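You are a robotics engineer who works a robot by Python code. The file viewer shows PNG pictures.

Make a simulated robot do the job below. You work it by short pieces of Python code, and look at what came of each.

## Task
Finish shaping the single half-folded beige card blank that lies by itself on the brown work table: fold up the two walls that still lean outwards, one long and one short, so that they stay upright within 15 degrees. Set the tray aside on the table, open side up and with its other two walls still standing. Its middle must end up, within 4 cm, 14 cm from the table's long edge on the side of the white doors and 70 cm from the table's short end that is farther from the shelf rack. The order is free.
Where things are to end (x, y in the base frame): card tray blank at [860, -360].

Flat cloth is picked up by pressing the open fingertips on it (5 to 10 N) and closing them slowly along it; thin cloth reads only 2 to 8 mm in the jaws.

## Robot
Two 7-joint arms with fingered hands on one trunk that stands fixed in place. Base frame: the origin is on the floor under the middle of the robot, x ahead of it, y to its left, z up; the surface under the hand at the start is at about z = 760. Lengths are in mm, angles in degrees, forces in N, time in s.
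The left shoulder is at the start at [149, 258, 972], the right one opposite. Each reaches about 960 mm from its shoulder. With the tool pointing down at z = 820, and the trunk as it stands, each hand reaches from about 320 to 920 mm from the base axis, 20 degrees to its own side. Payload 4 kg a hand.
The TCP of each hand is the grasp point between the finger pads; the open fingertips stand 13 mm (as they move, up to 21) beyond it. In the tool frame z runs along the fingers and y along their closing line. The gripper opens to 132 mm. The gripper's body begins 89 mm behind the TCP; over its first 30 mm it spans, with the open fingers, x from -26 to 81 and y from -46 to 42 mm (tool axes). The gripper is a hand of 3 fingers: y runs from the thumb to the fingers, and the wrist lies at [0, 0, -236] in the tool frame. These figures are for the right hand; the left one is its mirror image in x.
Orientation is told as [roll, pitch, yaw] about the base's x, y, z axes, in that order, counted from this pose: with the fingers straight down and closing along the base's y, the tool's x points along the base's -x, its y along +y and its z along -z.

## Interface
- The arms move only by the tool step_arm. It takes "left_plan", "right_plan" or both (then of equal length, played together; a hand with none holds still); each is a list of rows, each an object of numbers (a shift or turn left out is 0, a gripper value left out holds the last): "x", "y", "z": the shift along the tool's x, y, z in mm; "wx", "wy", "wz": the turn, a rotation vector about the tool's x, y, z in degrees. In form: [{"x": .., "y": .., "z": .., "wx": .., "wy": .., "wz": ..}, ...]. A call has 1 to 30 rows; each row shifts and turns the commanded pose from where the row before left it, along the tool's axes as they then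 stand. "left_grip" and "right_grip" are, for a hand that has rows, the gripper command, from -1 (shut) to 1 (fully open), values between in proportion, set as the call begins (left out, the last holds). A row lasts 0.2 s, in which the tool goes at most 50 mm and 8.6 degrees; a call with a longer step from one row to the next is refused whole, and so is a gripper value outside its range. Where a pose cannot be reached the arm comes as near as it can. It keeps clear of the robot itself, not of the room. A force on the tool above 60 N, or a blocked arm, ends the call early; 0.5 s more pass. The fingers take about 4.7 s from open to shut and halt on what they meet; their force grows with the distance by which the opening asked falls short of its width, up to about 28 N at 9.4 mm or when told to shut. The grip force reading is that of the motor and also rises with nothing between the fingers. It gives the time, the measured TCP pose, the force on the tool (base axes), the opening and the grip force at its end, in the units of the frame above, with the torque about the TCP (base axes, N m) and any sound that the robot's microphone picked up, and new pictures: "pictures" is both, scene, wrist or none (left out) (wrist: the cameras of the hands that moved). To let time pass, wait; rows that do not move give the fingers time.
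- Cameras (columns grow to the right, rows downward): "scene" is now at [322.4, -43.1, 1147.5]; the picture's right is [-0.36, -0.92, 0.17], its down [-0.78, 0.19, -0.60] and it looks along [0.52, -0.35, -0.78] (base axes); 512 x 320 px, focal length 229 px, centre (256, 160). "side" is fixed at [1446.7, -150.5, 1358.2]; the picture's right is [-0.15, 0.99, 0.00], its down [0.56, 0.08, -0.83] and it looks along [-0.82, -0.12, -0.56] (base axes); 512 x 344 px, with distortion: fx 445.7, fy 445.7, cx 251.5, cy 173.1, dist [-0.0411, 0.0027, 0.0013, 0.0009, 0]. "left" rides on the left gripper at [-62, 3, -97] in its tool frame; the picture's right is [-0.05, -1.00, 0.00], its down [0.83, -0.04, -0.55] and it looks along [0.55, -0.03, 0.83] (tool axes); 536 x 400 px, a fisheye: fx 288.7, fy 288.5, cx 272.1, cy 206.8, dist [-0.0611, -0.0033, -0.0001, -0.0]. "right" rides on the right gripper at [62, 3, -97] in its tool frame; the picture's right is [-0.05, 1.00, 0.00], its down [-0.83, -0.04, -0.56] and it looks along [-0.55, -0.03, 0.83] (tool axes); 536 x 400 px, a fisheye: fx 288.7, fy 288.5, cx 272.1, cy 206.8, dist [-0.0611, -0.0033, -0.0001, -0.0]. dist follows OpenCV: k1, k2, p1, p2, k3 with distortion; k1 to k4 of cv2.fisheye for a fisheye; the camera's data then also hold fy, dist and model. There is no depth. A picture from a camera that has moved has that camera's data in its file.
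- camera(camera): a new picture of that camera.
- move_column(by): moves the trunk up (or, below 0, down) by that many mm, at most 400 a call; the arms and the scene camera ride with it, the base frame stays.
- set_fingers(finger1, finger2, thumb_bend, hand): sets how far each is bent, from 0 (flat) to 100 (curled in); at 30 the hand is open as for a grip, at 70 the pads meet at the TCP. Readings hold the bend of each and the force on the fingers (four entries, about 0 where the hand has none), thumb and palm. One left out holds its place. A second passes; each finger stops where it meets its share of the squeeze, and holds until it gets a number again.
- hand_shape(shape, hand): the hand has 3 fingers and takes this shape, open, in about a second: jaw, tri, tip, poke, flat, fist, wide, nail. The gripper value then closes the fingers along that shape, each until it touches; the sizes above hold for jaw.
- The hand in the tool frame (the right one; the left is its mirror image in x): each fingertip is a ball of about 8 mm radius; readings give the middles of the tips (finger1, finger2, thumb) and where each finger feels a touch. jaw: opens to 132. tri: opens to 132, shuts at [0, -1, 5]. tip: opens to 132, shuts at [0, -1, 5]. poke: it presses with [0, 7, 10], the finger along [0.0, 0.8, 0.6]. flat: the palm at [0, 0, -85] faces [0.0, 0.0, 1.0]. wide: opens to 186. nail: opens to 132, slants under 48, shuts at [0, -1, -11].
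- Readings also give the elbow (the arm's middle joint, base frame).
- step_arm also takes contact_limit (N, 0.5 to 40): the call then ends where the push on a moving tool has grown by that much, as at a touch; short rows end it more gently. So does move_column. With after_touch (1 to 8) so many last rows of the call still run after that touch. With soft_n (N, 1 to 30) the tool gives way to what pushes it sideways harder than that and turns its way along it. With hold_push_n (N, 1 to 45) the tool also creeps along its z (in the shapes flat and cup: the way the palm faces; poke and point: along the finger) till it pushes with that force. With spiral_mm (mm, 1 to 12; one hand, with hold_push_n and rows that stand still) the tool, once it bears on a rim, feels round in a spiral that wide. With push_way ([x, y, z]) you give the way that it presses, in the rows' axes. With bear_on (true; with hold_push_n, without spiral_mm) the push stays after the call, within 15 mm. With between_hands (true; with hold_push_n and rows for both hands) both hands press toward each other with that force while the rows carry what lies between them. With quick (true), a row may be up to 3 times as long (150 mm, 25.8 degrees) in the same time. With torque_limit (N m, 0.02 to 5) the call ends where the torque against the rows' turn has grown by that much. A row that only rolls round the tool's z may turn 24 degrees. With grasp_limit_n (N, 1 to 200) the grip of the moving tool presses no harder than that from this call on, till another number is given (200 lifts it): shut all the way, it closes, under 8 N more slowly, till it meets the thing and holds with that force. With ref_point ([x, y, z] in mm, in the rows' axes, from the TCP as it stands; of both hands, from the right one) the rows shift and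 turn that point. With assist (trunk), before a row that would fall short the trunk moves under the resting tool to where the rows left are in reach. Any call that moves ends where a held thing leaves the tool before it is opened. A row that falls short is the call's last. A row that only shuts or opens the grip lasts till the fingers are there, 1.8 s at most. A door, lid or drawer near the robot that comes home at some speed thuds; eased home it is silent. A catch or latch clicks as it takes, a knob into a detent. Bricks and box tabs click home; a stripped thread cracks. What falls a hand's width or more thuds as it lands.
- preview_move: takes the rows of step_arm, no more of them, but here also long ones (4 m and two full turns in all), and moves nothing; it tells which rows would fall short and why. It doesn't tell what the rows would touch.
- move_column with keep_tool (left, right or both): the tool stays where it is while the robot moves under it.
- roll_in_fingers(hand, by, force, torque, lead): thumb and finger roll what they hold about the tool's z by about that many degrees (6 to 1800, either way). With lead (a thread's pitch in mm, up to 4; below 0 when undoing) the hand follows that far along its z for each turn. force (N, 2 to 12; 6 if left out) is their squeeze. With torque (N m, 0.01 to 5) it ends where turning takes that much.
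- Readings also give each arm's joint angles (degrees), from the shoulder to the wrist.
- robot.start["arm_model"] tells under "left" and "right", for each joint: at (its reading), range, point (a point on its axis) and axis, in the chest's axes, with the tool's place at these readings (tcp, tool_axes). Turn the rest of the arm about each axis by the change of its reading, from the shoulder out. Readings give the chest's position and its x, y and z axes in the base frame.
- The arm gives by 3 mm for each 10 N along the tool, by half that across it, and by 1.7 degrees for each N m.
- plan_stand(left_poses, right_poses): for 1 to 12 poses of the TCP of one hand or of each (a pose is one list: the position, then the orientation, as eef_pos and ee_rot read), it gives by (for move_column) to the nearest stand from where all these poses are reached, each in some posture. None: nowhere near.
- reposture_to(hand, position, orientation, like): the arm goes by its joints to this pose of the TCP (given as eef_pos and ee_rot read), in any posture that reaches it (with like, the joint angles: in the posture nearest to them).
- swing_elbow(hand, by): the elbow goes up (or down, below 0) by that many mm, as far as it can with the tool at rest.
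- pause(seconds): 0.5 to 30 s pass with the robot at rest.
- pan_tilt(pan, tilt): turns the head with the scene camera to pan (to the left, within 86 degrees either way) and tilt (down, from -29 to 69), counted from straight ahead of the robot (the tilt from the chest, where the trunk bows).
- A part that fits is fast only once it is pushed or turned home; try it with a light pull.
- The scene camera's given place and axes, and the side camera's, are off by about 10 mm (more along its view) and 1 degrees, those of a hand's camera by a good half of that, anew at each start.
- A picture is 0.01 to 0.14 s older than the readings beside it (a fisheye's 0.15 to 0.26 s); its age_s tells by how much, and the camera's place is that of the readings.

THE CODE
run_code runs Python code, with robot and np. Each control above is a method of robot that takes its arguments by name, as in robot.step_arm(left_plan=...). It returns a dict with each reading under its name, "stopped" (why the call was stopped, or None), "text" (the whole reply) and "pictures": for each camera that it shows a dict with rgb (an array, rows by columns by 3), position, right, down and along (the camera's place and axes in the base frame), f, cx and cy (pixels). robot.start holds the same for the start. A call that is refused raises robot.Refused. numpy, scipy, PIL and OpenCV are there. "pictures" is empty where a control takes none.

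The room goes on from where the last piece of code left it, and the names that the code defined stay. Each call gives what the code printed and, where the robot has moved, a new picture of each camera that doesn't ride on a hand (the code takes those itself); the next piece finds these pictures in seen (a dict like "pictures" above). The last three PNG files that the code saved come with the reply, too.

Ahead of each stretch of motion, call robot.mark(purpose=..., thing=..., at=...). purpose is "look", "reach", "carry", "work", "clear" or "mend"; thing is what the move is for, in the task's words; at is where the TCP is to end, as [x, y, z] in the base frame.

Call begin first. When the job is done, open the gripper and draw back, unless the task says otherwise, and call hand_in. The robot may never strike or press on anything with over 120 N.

Request:
begin()

```text
The code runs in /workdir/runs/start0.
t: 0.0
left_eef_pos: [560.9, 69.3, 1022.9]
left_ee_rot: [0.0, 0.1, -0.1]
left_wrist_force: [-0.4, 0.6, 0.3]
left_ft_torque: [0.0, -0.02, 0.01]
left_grip_width: 131.9
left_grasp_force: 0.1
left_shape: jaw
left_bend: [30.0, 30.0, 30.0]
left_finger forces: [0.1, 0.0, 0.0, 0.0, 0.0, 0.0]
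left_fingertips: [[-12.1, 74.0, 4.6], [11.7, 73.9, 4.5], [-0.2, -75.4, 4.0]]
left_joint angles: [136.3, 27.2, -74.9, 84.7, -72.0, 115.3, -25.9]
left_elbow: [440.4, 386.5, 1095.4]
right_eef_pos: [565.5, -418.1, 1009.7]
right_ee_rot: [0.0, 0.1, 0.0]
right_wrist_force: [-0.1, -0.8, -0.5]
right_ft_torque: [0.0, -0.02, 0.01]
right_grip_width: 132.0
right_grasp_force: 0.2
right_shape: jaw
right_bend: [30.0, 30.0, 30.0]
right_finger forces: [0.0, 0.0, 0.0, 0.0, 0.0, 0.0]
right_fingertips: [[12.0, 73.9, 5.2], [-12.3, 74.1, 4.9], [0.6, -75.1, 3.8]]
right_joint angles: [163.2, 68.0, -109.9, 87.2, -73.5, 115.6, 109.9]
right_elbow: [262.3, -559.2, 1080.4]
trunk travel left (down, up): [-46.0, 416.0]
chest position: [119.6, -0.9, 988.3]
chest axes: [[0.9031, 0.0004, -0.4293], [0.0002, 1.0, 0.0013], [0.4293, -0.0013, 0.9031]]
head pan, tilt: [-23.5, 29.0]
at 0 s; pictures: scene, side
```

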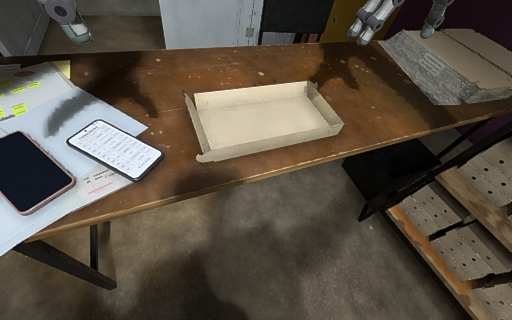

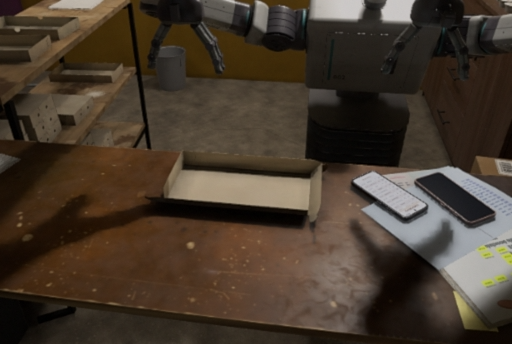

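```python
import numpy as np, cv2
from PIL import Image
print(robot.start.keys())
P={}
for c in ['scene','side','left','right']:
    r=robot.camera(camera=c)
    p=r['pictures'][c]; P[c]=p
    print(c,{k:v for k,v in p.items() if k!='rgb'})
def zoom(p,box,s,fn):
    im=Image.fromarray(p['rgb']).crop(box); im=im.resize((im.width*s,im.height*s),Image.BICUBIC); im.save(fn)
zoom(P['scene'],(170,65,360,180),6,'a.png')
zoom(P['side'],(135,135,345,240),6,'b.png')
Image.fromarray(np.hstack([P['left']['rgb'],P['right']['rgb']])).save('c.png')
print(robot.start['arm_model'])
```

```text
dict_keys(['stopped', 'text', 't', 'left_eef_pos', 'left_ee_rot', 'left_wrist_force', 'left_ft_torque', 'left_grip_width', 'left_grasp_force', 'left_shape', 'left_bend', 'left_finger forces', 'left_fingertips', 'left_joint angles', 'left_elbow', 'right_eef_pos', 'right_ee_rot', 'right_wrist_force', 'right_ft_torque', 'right_grip_width', 'right_grasp_force', 'right_shape', 'right_bend', 'right_finger forces', 'right_fingertips', 'right_joint angles', 'right_elbow', 'trunk travel left (down, up)', 'chest position', 'chest axes', 'head pan, tilt', 'pictures', 'arm_model'])
scene {'position': array([ 322.4,  -43.1, 1147.5]), 'right': array([-0.3608, -0.917 ,  0.1702]), 'down': array([-0.7772,  0.1948, -0.5983]), 'along': array([ 0.5155, -0.3482, -0.783 ]), 'f': 228.7, 'cx': 256.0, 'cy': 160.0, 'age_s': 0.024}
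side {'position': array([1446.7, -150.5, 1358.2]), 'right': array([-0.1499,  0.9887,  0.    ]), 'down': array([ 0.5581,  0.0846, -0.8255]), 'along': array([-0.8162, -0.1237, -0.5644]), 'f': 445.7, 'cx': 251.5, 'cy': 173.1, 'fy': 445.7, 'dist': array([-0.0411,  0.0027,  0.0013,  0.0009,  0.    ]), 'model': 'radial', 'age_s': 0.049}
left {'position': array([ 622.7,   75.1, 1118.9]), 'right': array([ 0.0516, -0.9987, -0.0018]), 'down': array([-0.8304, -0.0439,  0.5555]), 'along': array([-0.5549, -0.0271, -0.8315]), 'f': 288.7, 'cx': 272.1, 'cy': 206.8, 'fy': 288.5, 'dist': array([-0.0611, -0.0033, -0.0001, -0.    ]), 'model': 'fisheye', 'age_s': 0.187}
right {'position': array([ 504.5, -413.6, 1106.6]), 'right': array([0.0512, 0.9987, 0.0012]), 'down': array([ 0.8324, -0.0434,  0.5525]), 'along': array([ 0.5519, -0.0273, -0.8335]), 'f': 288.7, 'cx': 272.1, 'cy': 206.8, 'fy': 288.5, 'dist': array([-0.0611, -0.0033, -0.0001, -0.    ]), 'model': 'fisheye', 'age_s': 0.209}
{'left': {'at': [136.27, 27.16, -74.95, 84.71, -71.96, 115.27, -25.86], 'range': [[-66.0, 170.0], [-23.0, 147.0], [-147.0, 147.0], [2.0, 144.0], [-164.0, 164.0], [-115.0, 115.0], [-172.0, 172.0]], 'point': [[33.7, 185.9, -1.2], [33.8, 259.5, -1.3], [96.0, 306.0, 64.5], [244.9, 387.6, 234.0], [283.9, 307.5, 319.2], [273.9, 73.3, 434.9], [297.8, 73.2, 385.4]], 'axis': [[-0.0006, -1.0, 0.0012], [-0.727, 0.0012, 0.6866], [-0.6112, -0.4569, -0.6463], [0.7834, -0.2322, -0.5766], [-0.1692, 0.8129, -0.5573], [0.8113, 0.4359, 0.3896], [-0.4338, 0.0022, 0.901]], 'slides': [False, False, False, False, False, False, False], 'tcp': [376.4, 72.8, 222.0], 'tool_axes': [[-0.901, 0.0003, -0.4338], [0.0012, 1.0, -0.0018], [0.4338, -0.0022, -0.901]]}, 'right': {'at': [163.25, 68.01, -109.89, 87.2, -73.46, 115.61, 109.88], 'range':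 [[-66.0, 170.0], [-23.0, 147.0], [-147.0, 147.0], [2.0, 144.0], [-164.0, 164.0], [-115.0, 115.0], [-172.0, 172.0]], 'point': [[33.5, -183.4, -0.8], [33.5, -256.9, -0.7], [44.2, -351.3, 36.0], [87.2, -560.6, 145.0], [158.4, -553.7, 245.4], [284.6, -414.8, 427.4], [308.5, -414.9, 377.8]], 'axis': [[-0.0006, -1.0, 0.0012], [0.9594, -0.0009, -0.2821], [0.1051, -0.9269, 0.3603], [-0.8131, 0.1285, 0.5678], [0.577, 0.3068, 0.7569], [-0.3052, 0.9406, -0.1486], [0.4338, -0.0016, -0.901]], 'slides': [False, False, False, False, False, False, False], 'tcp': [387.1, -415.1, 214.4], 'tool_axes': [[-0.901, 0.0007, -0.4338], [0.0013, 1.0, -0.0012], [0.4338, -0.0016, -0.901]]}}
at 0 s; pictures: a.png, b.png, c.png
```

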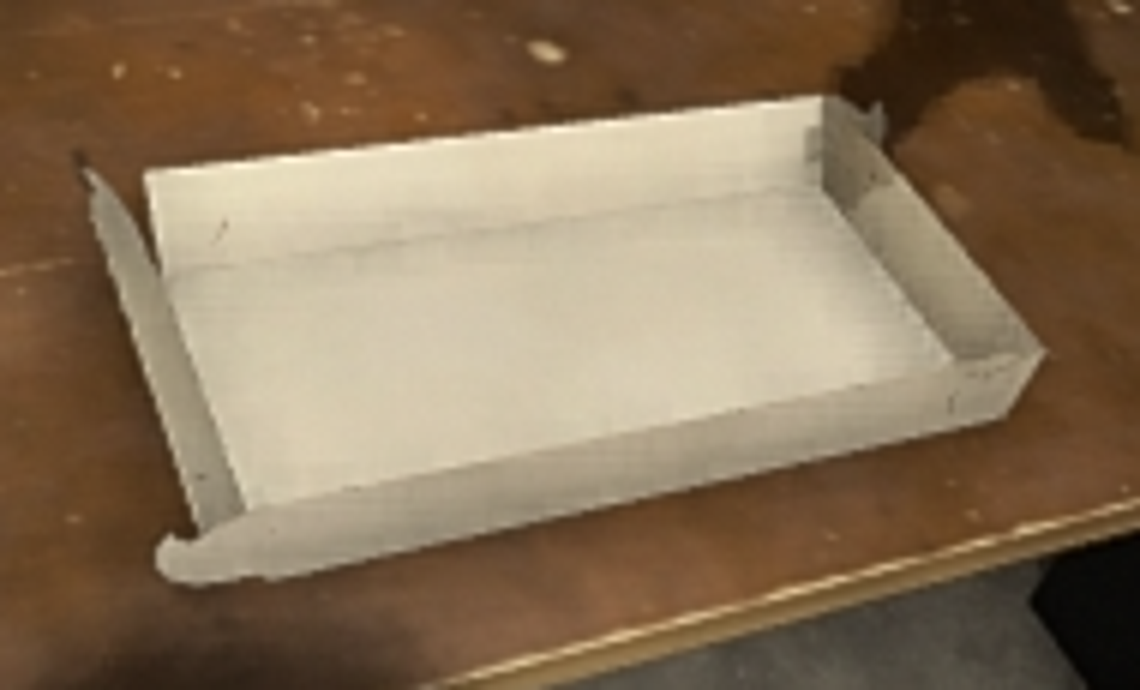

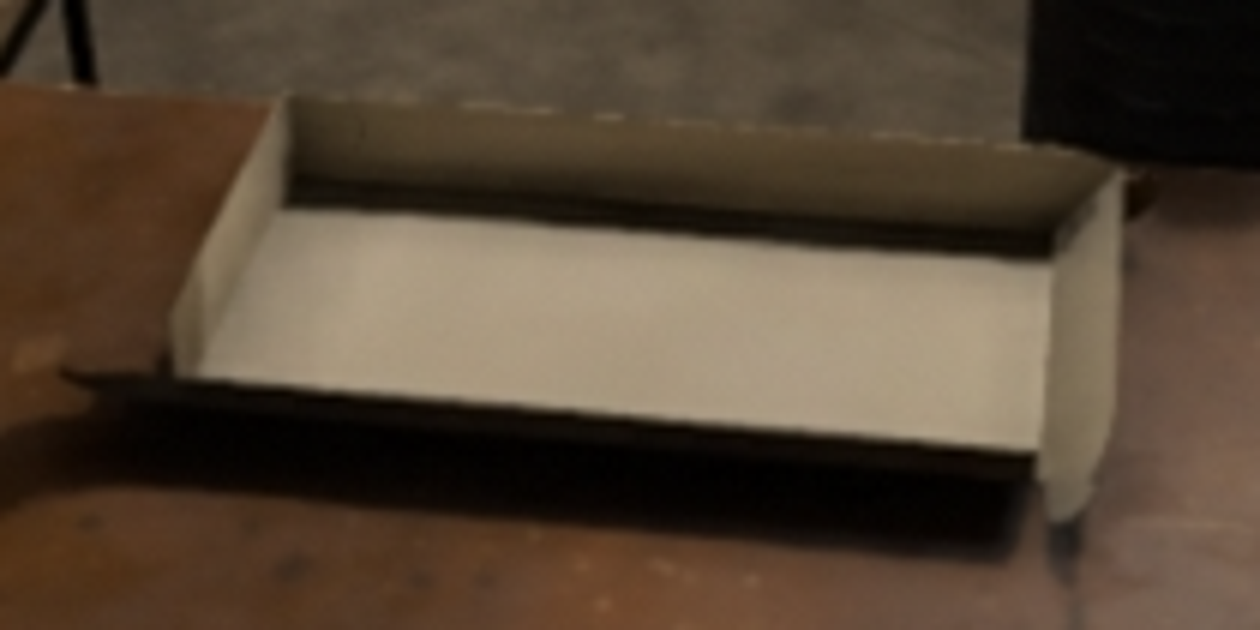

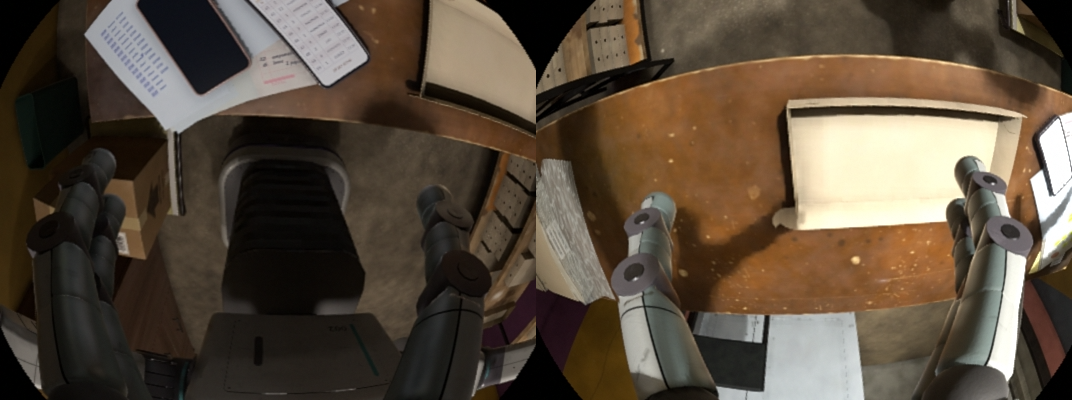

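```python
def zoomg(p,box,s,fn,gamma=1.0,step=10):
    a=p['rgb'].astype(float)/255
    a=(a**gamma*255).astype(np.uint8)
    im=Image.fromarray(a).crop(box); im=im.resize((im.width*s,im.height*s),Image.BICUBIC)
    a=np.array(im).copy()
    for x in range((box[0]//step+1)*step,box[2],step):
        X=int((x-box[0]+0.5)*s); cv2.line(a,(X,0),(X,8),(0,255,0),1); cv2.putText(a,str(x),(X-12,20),0,0.35,(0,255,0),1)
    for y in range((box[1]//step+1)*step,box[3],step):
        Y=int((y-box[1]+0.5)*s); cv2.line(a,(0,Y),(8,Y),(0,255,0),1); cv2.putText(a,str(y),(10,Y+4),0,0.35,(0,255,0),1)
    Image.fromarray(a).save(fn)
def ray(p,u,v):
    K=np.array([[p['f'],0,p['cx']],[0,p.get('fy',p['f']),p['cy']],[0,0,1.]])
    pt=np.array([[[u,v]]],float)
    m=p.get('model')
    if m=='fisheye': x=cv2.fisheye.undistortPoints(pt,K,np.array(p['dist']))[0,0]
    elif m=='radial': x=cv2.undistortPoints(pt,K,np.array(p['dist']))[0,0]
    else: x=np.array([(u-p['cx'])/p['f'],(v-p['cy'])/p['f']])
    d=p['right']*x[0]+p['down']*x[1]+p['along']
    return np.array(p['position']),d/np.linalg.norm(d)
def onz(p,u,v,z):
    o,d=ray(p,u,v); return o+d*(z-o[2])/d[2]
def proj(p,X):
    X=np.atleast_2d(np.array(X,float))-p['position']
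    C=np.stack([X@p['right'],X@p['down'],X@p['along']],1)
    K=np.array([[p['f'],0,p['cx']],[0,p.get('fy',p['f']),p['cy']],[0,0,1.]])
    m=p.get('model')
    if m=='fisheye': uv=cv2.fisheye.projectPoints(C[None],np.zeros(3),np.zeros(3),K,np.array(p['dist']))[0][0]
    else: uv=cv2.projectPoints(C,np.zeros(3),np.zeros(3),K,np.array(p['dist']) if m else None)[0][:,0]
    return uv
def tri(obs):
    A=np.zeros((3,3));b=np.zeros(3);R=[]
    for p,u,v in obs:
        o,d=ray(p,u,v);M=np.eye(3)-np.outer(d,d);A+=M;b+=M@o;R.append((o,M))
    X=np.linalg.solve(A,b)
    return X,[np.linalg.norm(M@(X-o)) for o,M in R]
zoomg(P['right'],(225,80,505,245),5,'a.png')
zoomg(P['left'],(390,0,536,135),7,'b.png',0.7)
zoomg(P['side'],(135,135,345,240),7,'c.png',0.5)
```

```text
at 0 s; pictures: a.png, b.png, c.png
```

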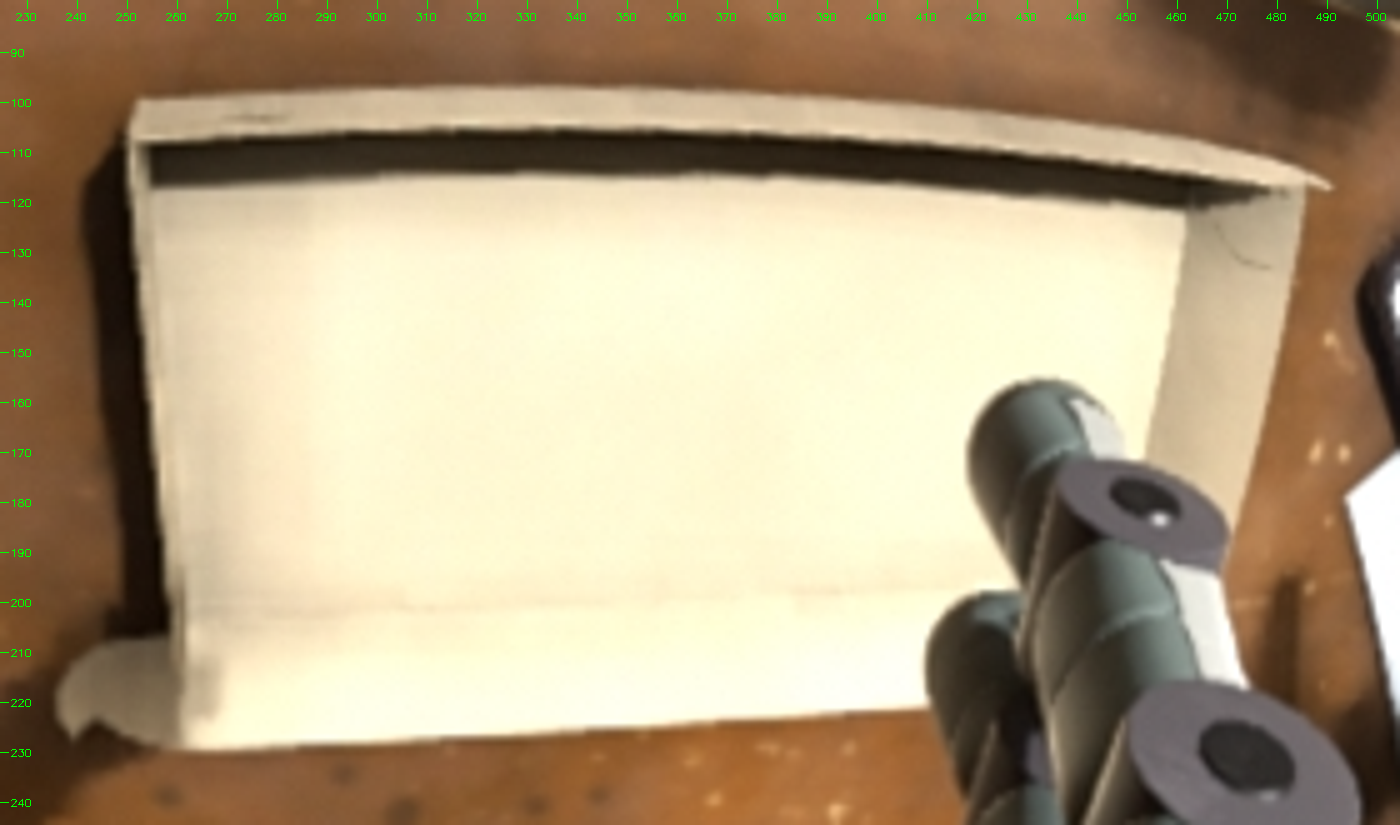

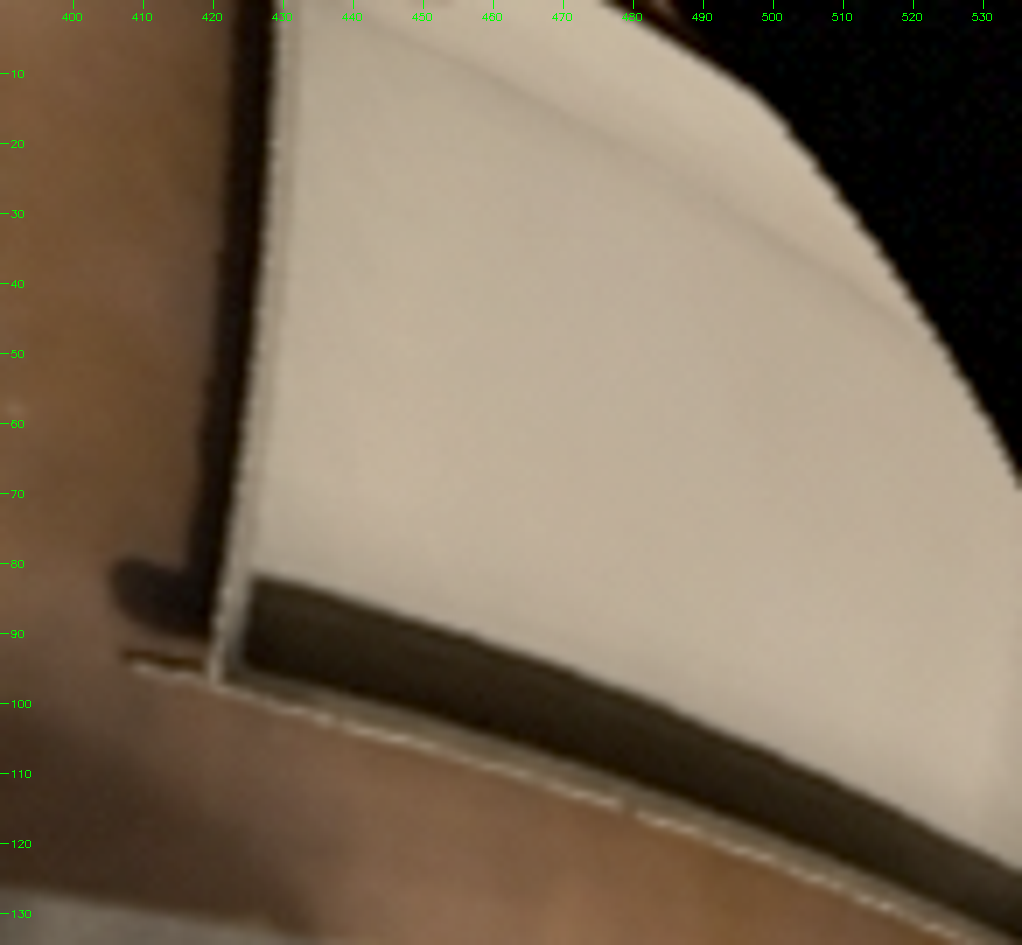

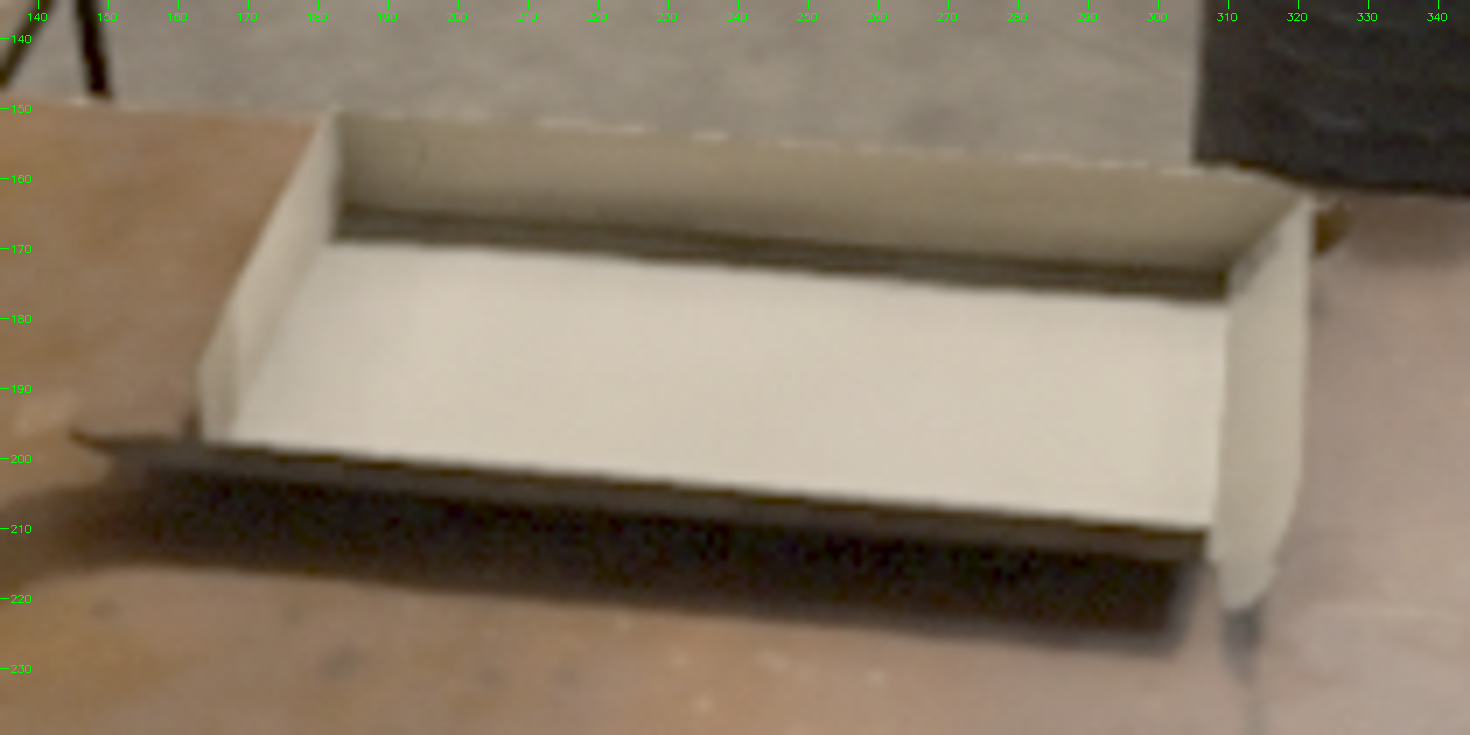

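```python
zoomg(P['scene'],(175,70,265,170),11,'a.png',0.9,5)
zoomg(P['scene'],(280,70,360,145),13,'b.png',0.9,5)
S,D,Lc,Rc=P['scene'],P['side'],P['left'],P['right']
def sc(x,y): return (170+x/6-0.5,65+y/6-0.5)
np.set_printoptions(precision=1,suppress=True)
print('near right top',tri([(S,*sc(1046,351)),(D,182.3,150.3),(Rc,250.8,107.8)]))
print('near right bottom',tri([(S,*sc(1005,416)),(D,182.8,164),(Rc,252.5,99.2)]))
print('far right top',tri([(S,*sc(825,96)),(D,160,196.7),(Rc,261,229.3)]))
print('far left top',tri([(S,*sc(145,172)),(D,307.3,210)]))
print('far right bottom',tri([(S,*sc(823,185)),(Rc,262,202.5)]))
for n,(x,y) in dict(nr=(1005,416),fr=(823,185),fl=(163,275),nl=(270,580)).items(): print(n,onz(S,*sc(x,y),760))
for n,(x,y) in dict(nr=(252.5,99.2),fr=(262,202.5),f=(420,197),l=(462,122),l2=(454,170)).items(): print(n,onz(Rc,x,y,760))
for n,(x,y) in dict(nl=(424,94.5),l=(432,10),f=(480,19),f2=(518,46),n=(490,115)).items(): print(n,onz(Lc,x,y,760))
for n,(x,y) in dict(nr=(182.8,164),nl=(310,173),fl=(307.5,214.5),fr=(165,202.5)).items(): print(n,onz(D,x,y,760))
```

```text
near right top (array([ 585.1, -440.6,  811.3]), [np.float64(8.85280694502219), np.float64(5.167574198915028), np.float64(9.704831209649283)])
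near right bottom (array([ 584.9, -442. ,  773.1]), [np.float64(9.560231514487453), np.float64(6.071985181142428), np.float64(11.026022822295962)])
far right top (array([ 757.5, -439.9,  802.5]), [np.float64(12.751788831262848), np.float64(4.857215636676518), np.float64(12.979266981203574)])
far left top (array([ 761.2, -134.3,  806.3]), [np.float64(10.132358011944511), np.float64(10.13235801194455)])
far right bottom (array([ 729.2, -433.4,  775.6]), [np.float64(12.236797856581418), np.float64(12.236797856581298)])
nr [ 604.7 -454.9  760. ]
fr [ 763.2 -451.   760. ]
fl [ 754.7 -127.9  760. ]
nl [ 596.1 -128.9  760. ]
nr [ 576.5 -440.6  760. ]
fr [ 725.9 -439.   760. ]
f [ 727.6 -191.2  760. ]
l [ 598.  -136.3  760. ]
l2 [ 679.2 -134.   760. ]
nl [ 580.9 -136.7  760. ]
l [ 712.6 -134.9  760. ]
f [ 737.  -229.5  760. ]
f2 [ 731.9 -334.9  760. ]
n [ 581.2 -280.9  760. ]
nr [ 567.7 -454.3  760. ]
nl [ 560.3 -144.   760. ]
fl [ 715.9 -142.6  760. ]
fr [ 721.6 -450.5  760. ]
at 0 s; pictures: a.png, b.png
```

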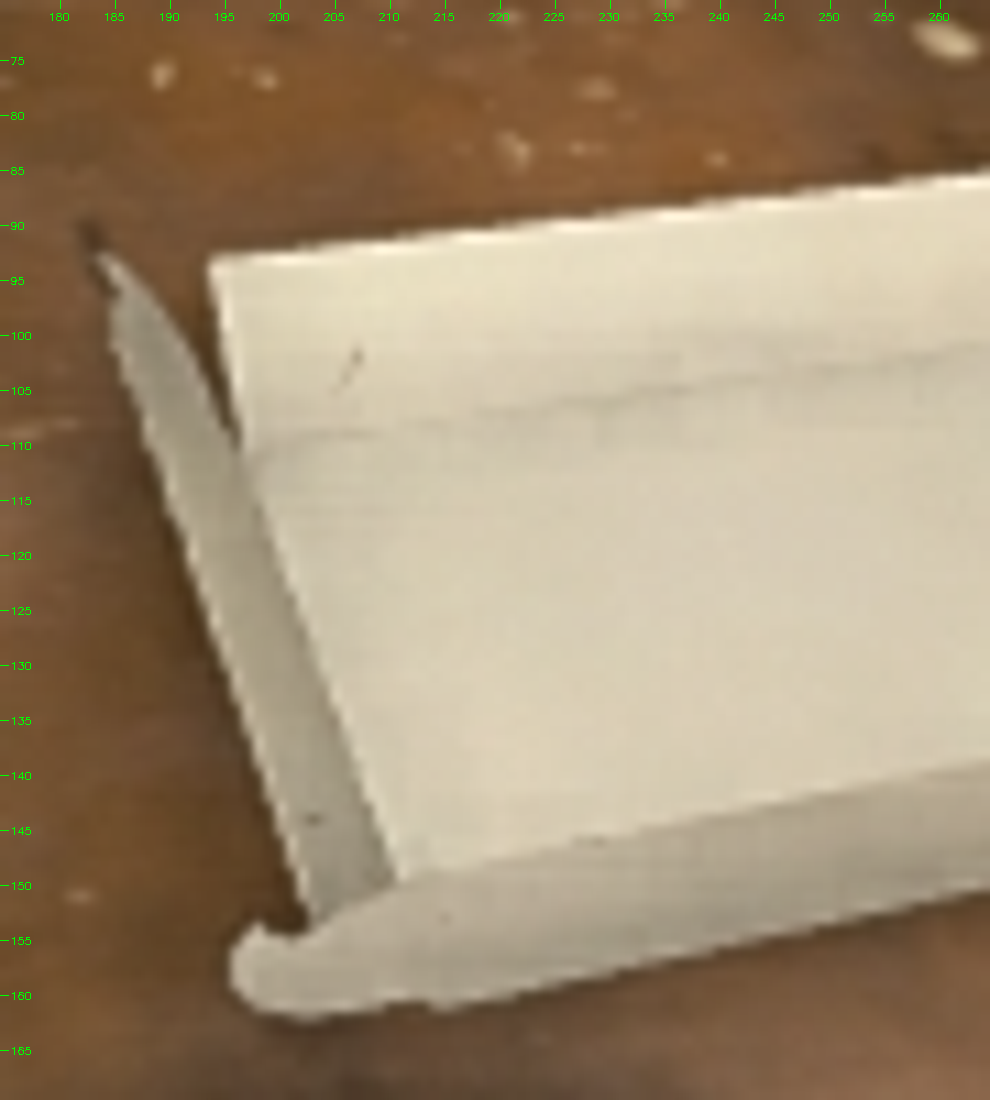

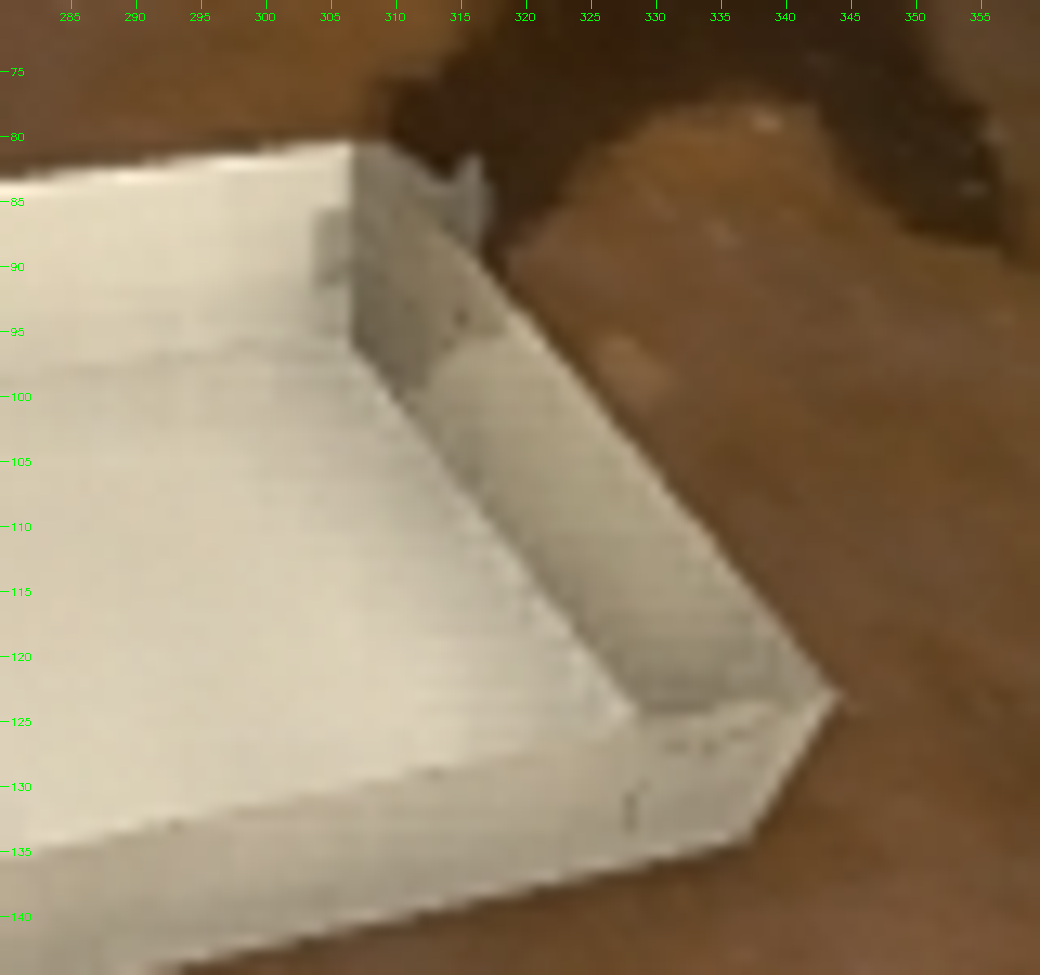

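```python
from scipy.spatial.transform import Rotation as Rot, Slerp
from scipy.optimize import least_squares
R0=np.diag([-1.,1,-1])
def Rm(rpy): return Rot.from_euler('xyz',rpy,degrees=True).as_matrix()@R0
def rows_from(p,R,poses):
    rows=[];p=np.array(p,float)
    for q,Q in poses:
        d=R.T@(np.array(q,float)-p); w=Rot.from_matrix(R.T@Q).as_rotvec(degrees=True)
        rows.append(dict(zip(['x','y','z','wx','wy','wz'],[float(v) for v in (*d,*w)])))
        p=np.array(q,float);R=Q
    return rows
last=robot.start
def cur(h): return np.array(last[h+'_eef_pos'],float),Rm(last[h+'_ee_rot'])
def prev(L=None,R=None):
    kw={}
    if L: kw['left_plan']=rows_from(*cur('left'),[(p,Rm(o)) for p,o in L])
    if R: kw['right_plan']=rows_from(*cur('right'),[(p,Rm(o)) for p,o in R])
    r=robot.preview_move(**kw); print(r['text']); return r
Lp=[([612,-205,850],[0,0,0]),([612,-205,782],[0,0,0]),([612,-205,782],[0,0,0]),([612,-205,782],[0,0,0]),([654,-150,800],[0,0,0]),([654,-150,800],[0,0,0]),([654,-195,805],[0,0,0]),([600,-50,900],[0,0,0]),([600,-50,900],[0,0,0])]
Rp=[([730,-335,850],[0,0,-90]),([730,-335,795],[0,0,-90]),([678,-335,803],[0,0,-90]),([700,-345,840],[0,0,-90]),([638,-350,830],[0,0,-90]),([638,-350,782],[0,0,-90]),([638,-350,782],[0,0,-90]),([638,-350,782],[0,0,-90]),([844,-422,782],[0,0,-90])]
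r=prev(Lp,Rp)
print(robot.plan_stand(left_poses=[p+o for p,o in Lp],right_poses=[p+o for p,o in Rp])['text'])
zoomg(D,(125,0,305,100),7,'a.png',0.5)
zoomg(D,(360,0,512,100),7,'b.png',0.5)
# table edges
print([onz(Rc,u,v,760) for u,v in [(150,312),(300,311),(400,302),(270,57)]])
print([onz(Lc,u,v,760) for u,v in [(91,120),(88,60),(270,117)]])
```

```text
right hand would fall short: row 1, 2, 3, 4, 5, 6, 7, 8, 9 (row 1: joint 3, 7 at its end (1 is at the shoulder); short by 54.0 mm and 20.0 degrees; another posture of the arm reaches the last pose; with assist the robot looks for a place from which the rows are in reach)
left fingertips at the last pose, as now bent (base frame): [[611.0, 26.0, 896.0], [587.0, 26.0, 896.0], [599.0, -123.0, 897.0]]
right fingertips at the last pose, as now bent (base frame): [[918.0, -409.0, 779.0], [918.0, -433.0, 779.0], [769.0, -421.0, 780.0]]
by: None
[array([1007.8, -718.4,  760. ]), array([ 992.5, -381.1,  760. ]), array([ 999.7, -156.9,  760. ]), array([ 524.2, -416.6,  760. ])]
[array([525.7, 343.4, 760. ]), array([621.2, 338.9, 760. ]), array([521.1,  73.2, 760. ])]
at 0 s; pictures: scene, side, a.png, b.png
```

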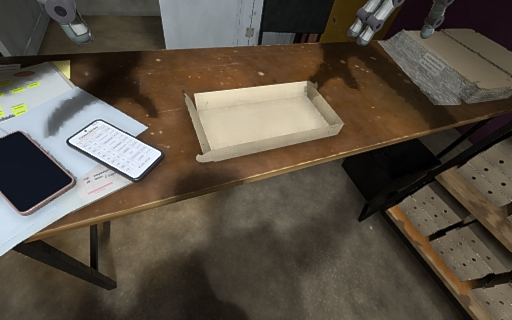

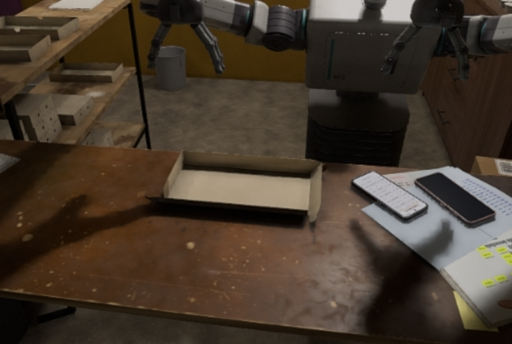

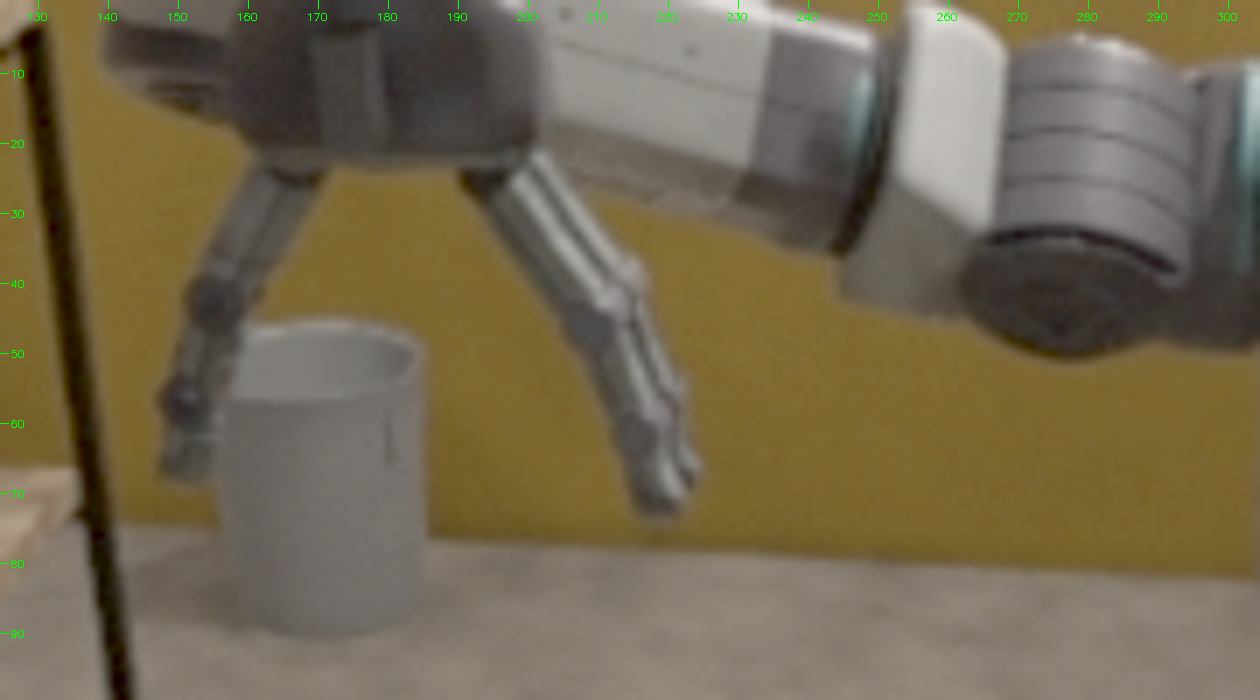

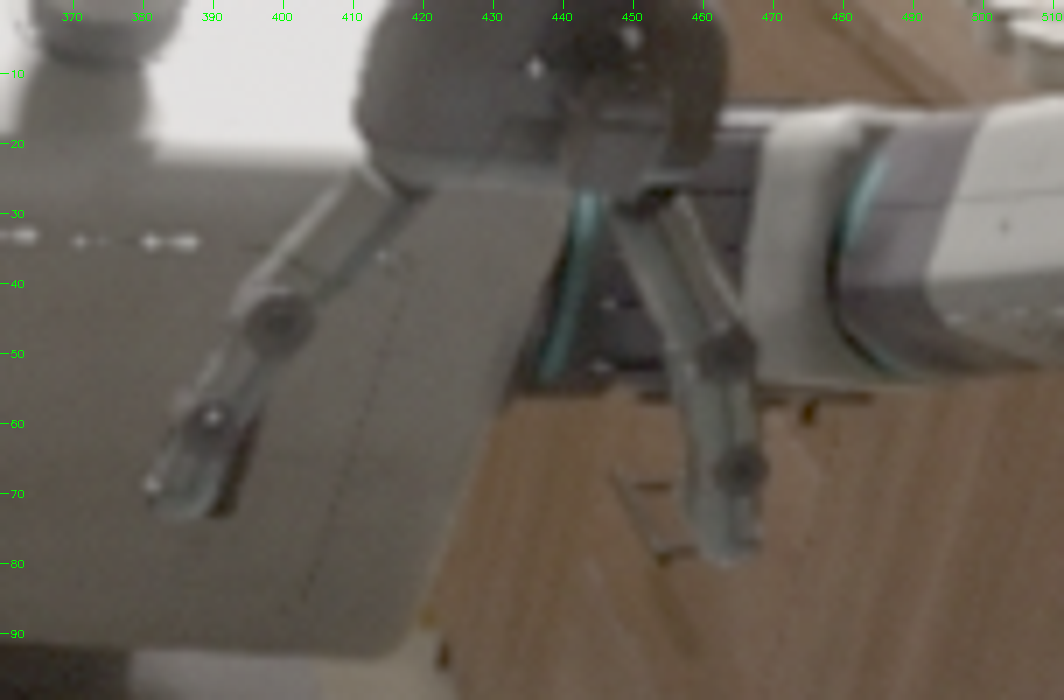

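```python
Y=[0,0,90];Z=[0,0,0]
Lp=[([612,-205,850],Z),([612,-205,782],Z),([612,-205,782],Z),([612,-205,782],Z),([654,-150,840],Z),([654,-150,800],Z),([654,-195,805],Z),([600,-50,900],Z),([600,-50,900],Z)]
for y in (-305,-320,-340):
    Rp=[([730,y,850],Y),([730,y,795],Y),([672,y,803],Y),([700,y,840],Y),([638,-330,830],Y),([638,-330,782],Y),([638,-330,782],Y),([638,-330,782],Y),([844,-402,782],Y)]
    r=prev(Lp,Rp)
print(robot.plan_stand(left_poses=[p+o for p,o in Lp])['text'])
print(robot.plan_stand(right_poses=[p+o for p,o in Rp])['text'])
print(r.keys())
```

```text
every row is in reach
left fingertips at the last pose, as now bent (base frame): [[611.0, 26.0, 896.0], [587.0, 26.0, 896.0], [599.0, -123.0, 897.0]]
right fingertips at the last pose, as now bent (base frame): [[770.0, -413.0, 779.0], [770.0, -389.0, 779.0], [919.0, -401.0, 780.0]]
every row is in reach
left fingertips at the last pose, as now bent (base frame): [[611.0, 26.0, 896.0], [587.0, 26.0, 896.0], [599.0, -123.0, 897.0]]
right fingertips at the last pose, as now bent (base frame): [[770.0, -413.0, 779.0], [770.0, -389.0, 779.0], [919.0, -401.0, 780.0]]
every row is in reach
left fingertips at the last pose, as now bent (base frame): [[611.0, 26.0, 896.0], [587.0, 26.0, 896.0], [599.0, -123.0, 897.0]]
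right fingertips at the last pose, as now bent (base frame): [[770.0, -413.0, 779.0], [770.0, -389.0, 779.0], [919.0, -401.0, 780.0]]
by: 0.0
by: None
dict_keys(['stopped', 'text', 'every row is in reach', 'left fingertips at the last pose, as now bent (base frame)', 'right fingertips at the last pose, as now bent (base frame)', 'pictures'])
at 0 s; pictures: scene, side
```

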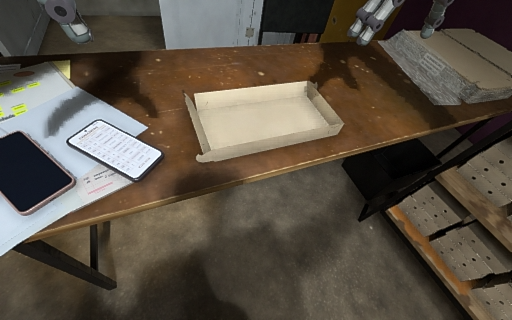

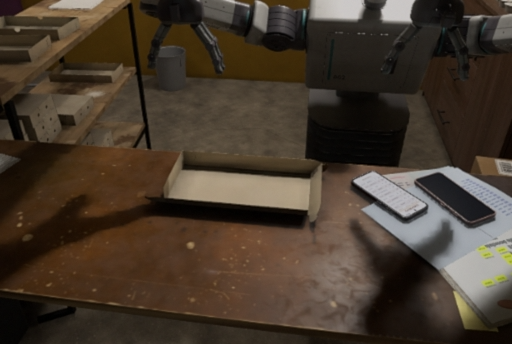

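```python
from scipy.interpolate import CubicSpline
def ease(n):
    t=np.arange(1,n+1)/n; return 0.35*t+0.65*(3*t**2-2*t**3)
def bez(pts,s):
    pts=[np.array(p,float) for p in pts]
    while len(pts)>1: pts=[a*(1-s)+b*s for a,b in zip(pts,pts[1:])]
    return pts[0]
def path(h,ctrl,rpy,n):
    p,R=cur(h); sl=Slerp([0,1],Rot.from_matrix([R,Rm(rpy)]))
    return [(bez([p]+list(ctrl),s),sl(min(s,1)).as_matrix()) for s in ease(n)]
def show(r,hs=('left','right')):
    print('t',r['t'],'stopped',r['stopped'])
    for h in hs:
        print(h,r[h+'_eef_pos'],r[h+'_ee_rot'],'F',r[h+'_wrist_force'],'T',r[h+'_ft_torque'],'w',r[h+'_grip_width'],'ff',r[h+'_finger forces'],'tips',r[h+'_fingertips'])
    for k in r:
        if k not in robot.start and k!='pictures': print('  ',k,r[k])
def go(L=None,R=None,**kw):
    global last
    if L: kw['left_plan']=rows_from(*cur('left'),L)
    if R: kw['right_plan']=rows_from(*cur('right'),R)
    last=robot.step_arm(**kw); show(last); return last
def tips(h):
    p,R=cur(h); return p+np.array(last[h+'_fingertips'])@R.T
def snap(cs=('scene','side','left','right')):
    return {c:robot.camera(camera=c)['pictures'][c] for c in cs}
robot.mark(purpose='reach',thing='card tray blank',at=[612,-203,782])
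go(L=path('left',[[605,-190,960],[612,-203,842]],Z,14),R=path('right',[[720,-335,950],[730,-325,842]],Y,14),left_grip=0.18,right_grip=0.0)
P1=snap(); r1=last
print(tips('left'),tips('right'))
zoomg(P1['left'],(0,0,536,400),2,'a.png',0.8,20);zoomg(P1['right'],(0,0,536,400),2,'b.png',0.8,20)
zoomg(P1['side'],(135,60,345,240),6,'c.png',0.6)
print(last['left_joint angles'],last['right_joint angles'],last['left_elbow'],last['right_elbow'])
```

```text
t 4.0 stopped None
left [612.3, -202.6, 840.5] [0.1, 0.1, -0.1] F [0.7, 0.0, 0.0] T [-0.01, 0.01, -0.02] w 76.1 ff [0.1, 0.0, 0.0, 0.0, 0.0, 0.0] tips [[-11.4, 46.3, 4.8], [12.6, 46.2, 4.5], [0.5, -47.8, 4.2]]
right [730.5, -323.6, 844.1] [-0.1, 0.1, 90.0] F [0.2, -0.4, -0.1] T [-0.01, 0.01, 0.0] w 66.5 ff [0.0, 0.1, 0.0, 0.1, 0.1, 0.1] tips [[12.0, 39.5, 4.4], [-12.5, 39.8, 4.7], [-0.3, -42.9, 5.3]]
   left joints allow a turn about the tool's z of [140.0, -190.0]
   right joints allow a turn about the tool's z of [150.0, -190.0]
[[ 623.8 -156.3  835.8]
 [ 599.8 -156.4  836.1]
 [ 611.7 -250.4  836.2]] [[ 691.  -335.6  839.7]
 [ 690.7 -311.1  839.3]
 [ 773.4 -323.3  838.9]]
[130.9, -14.4, -96.7, 47.6, -71.7, 92.5, -28.5] [136.1, 47.1, -106.8, 69.9, -76.8, 93.4, 21.1] [458.1, 142.7, 1056.7] [389.6, -486.6, 1053.8]
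at 4 s; pictures: scene, side, a.png, b.png, c.png
```

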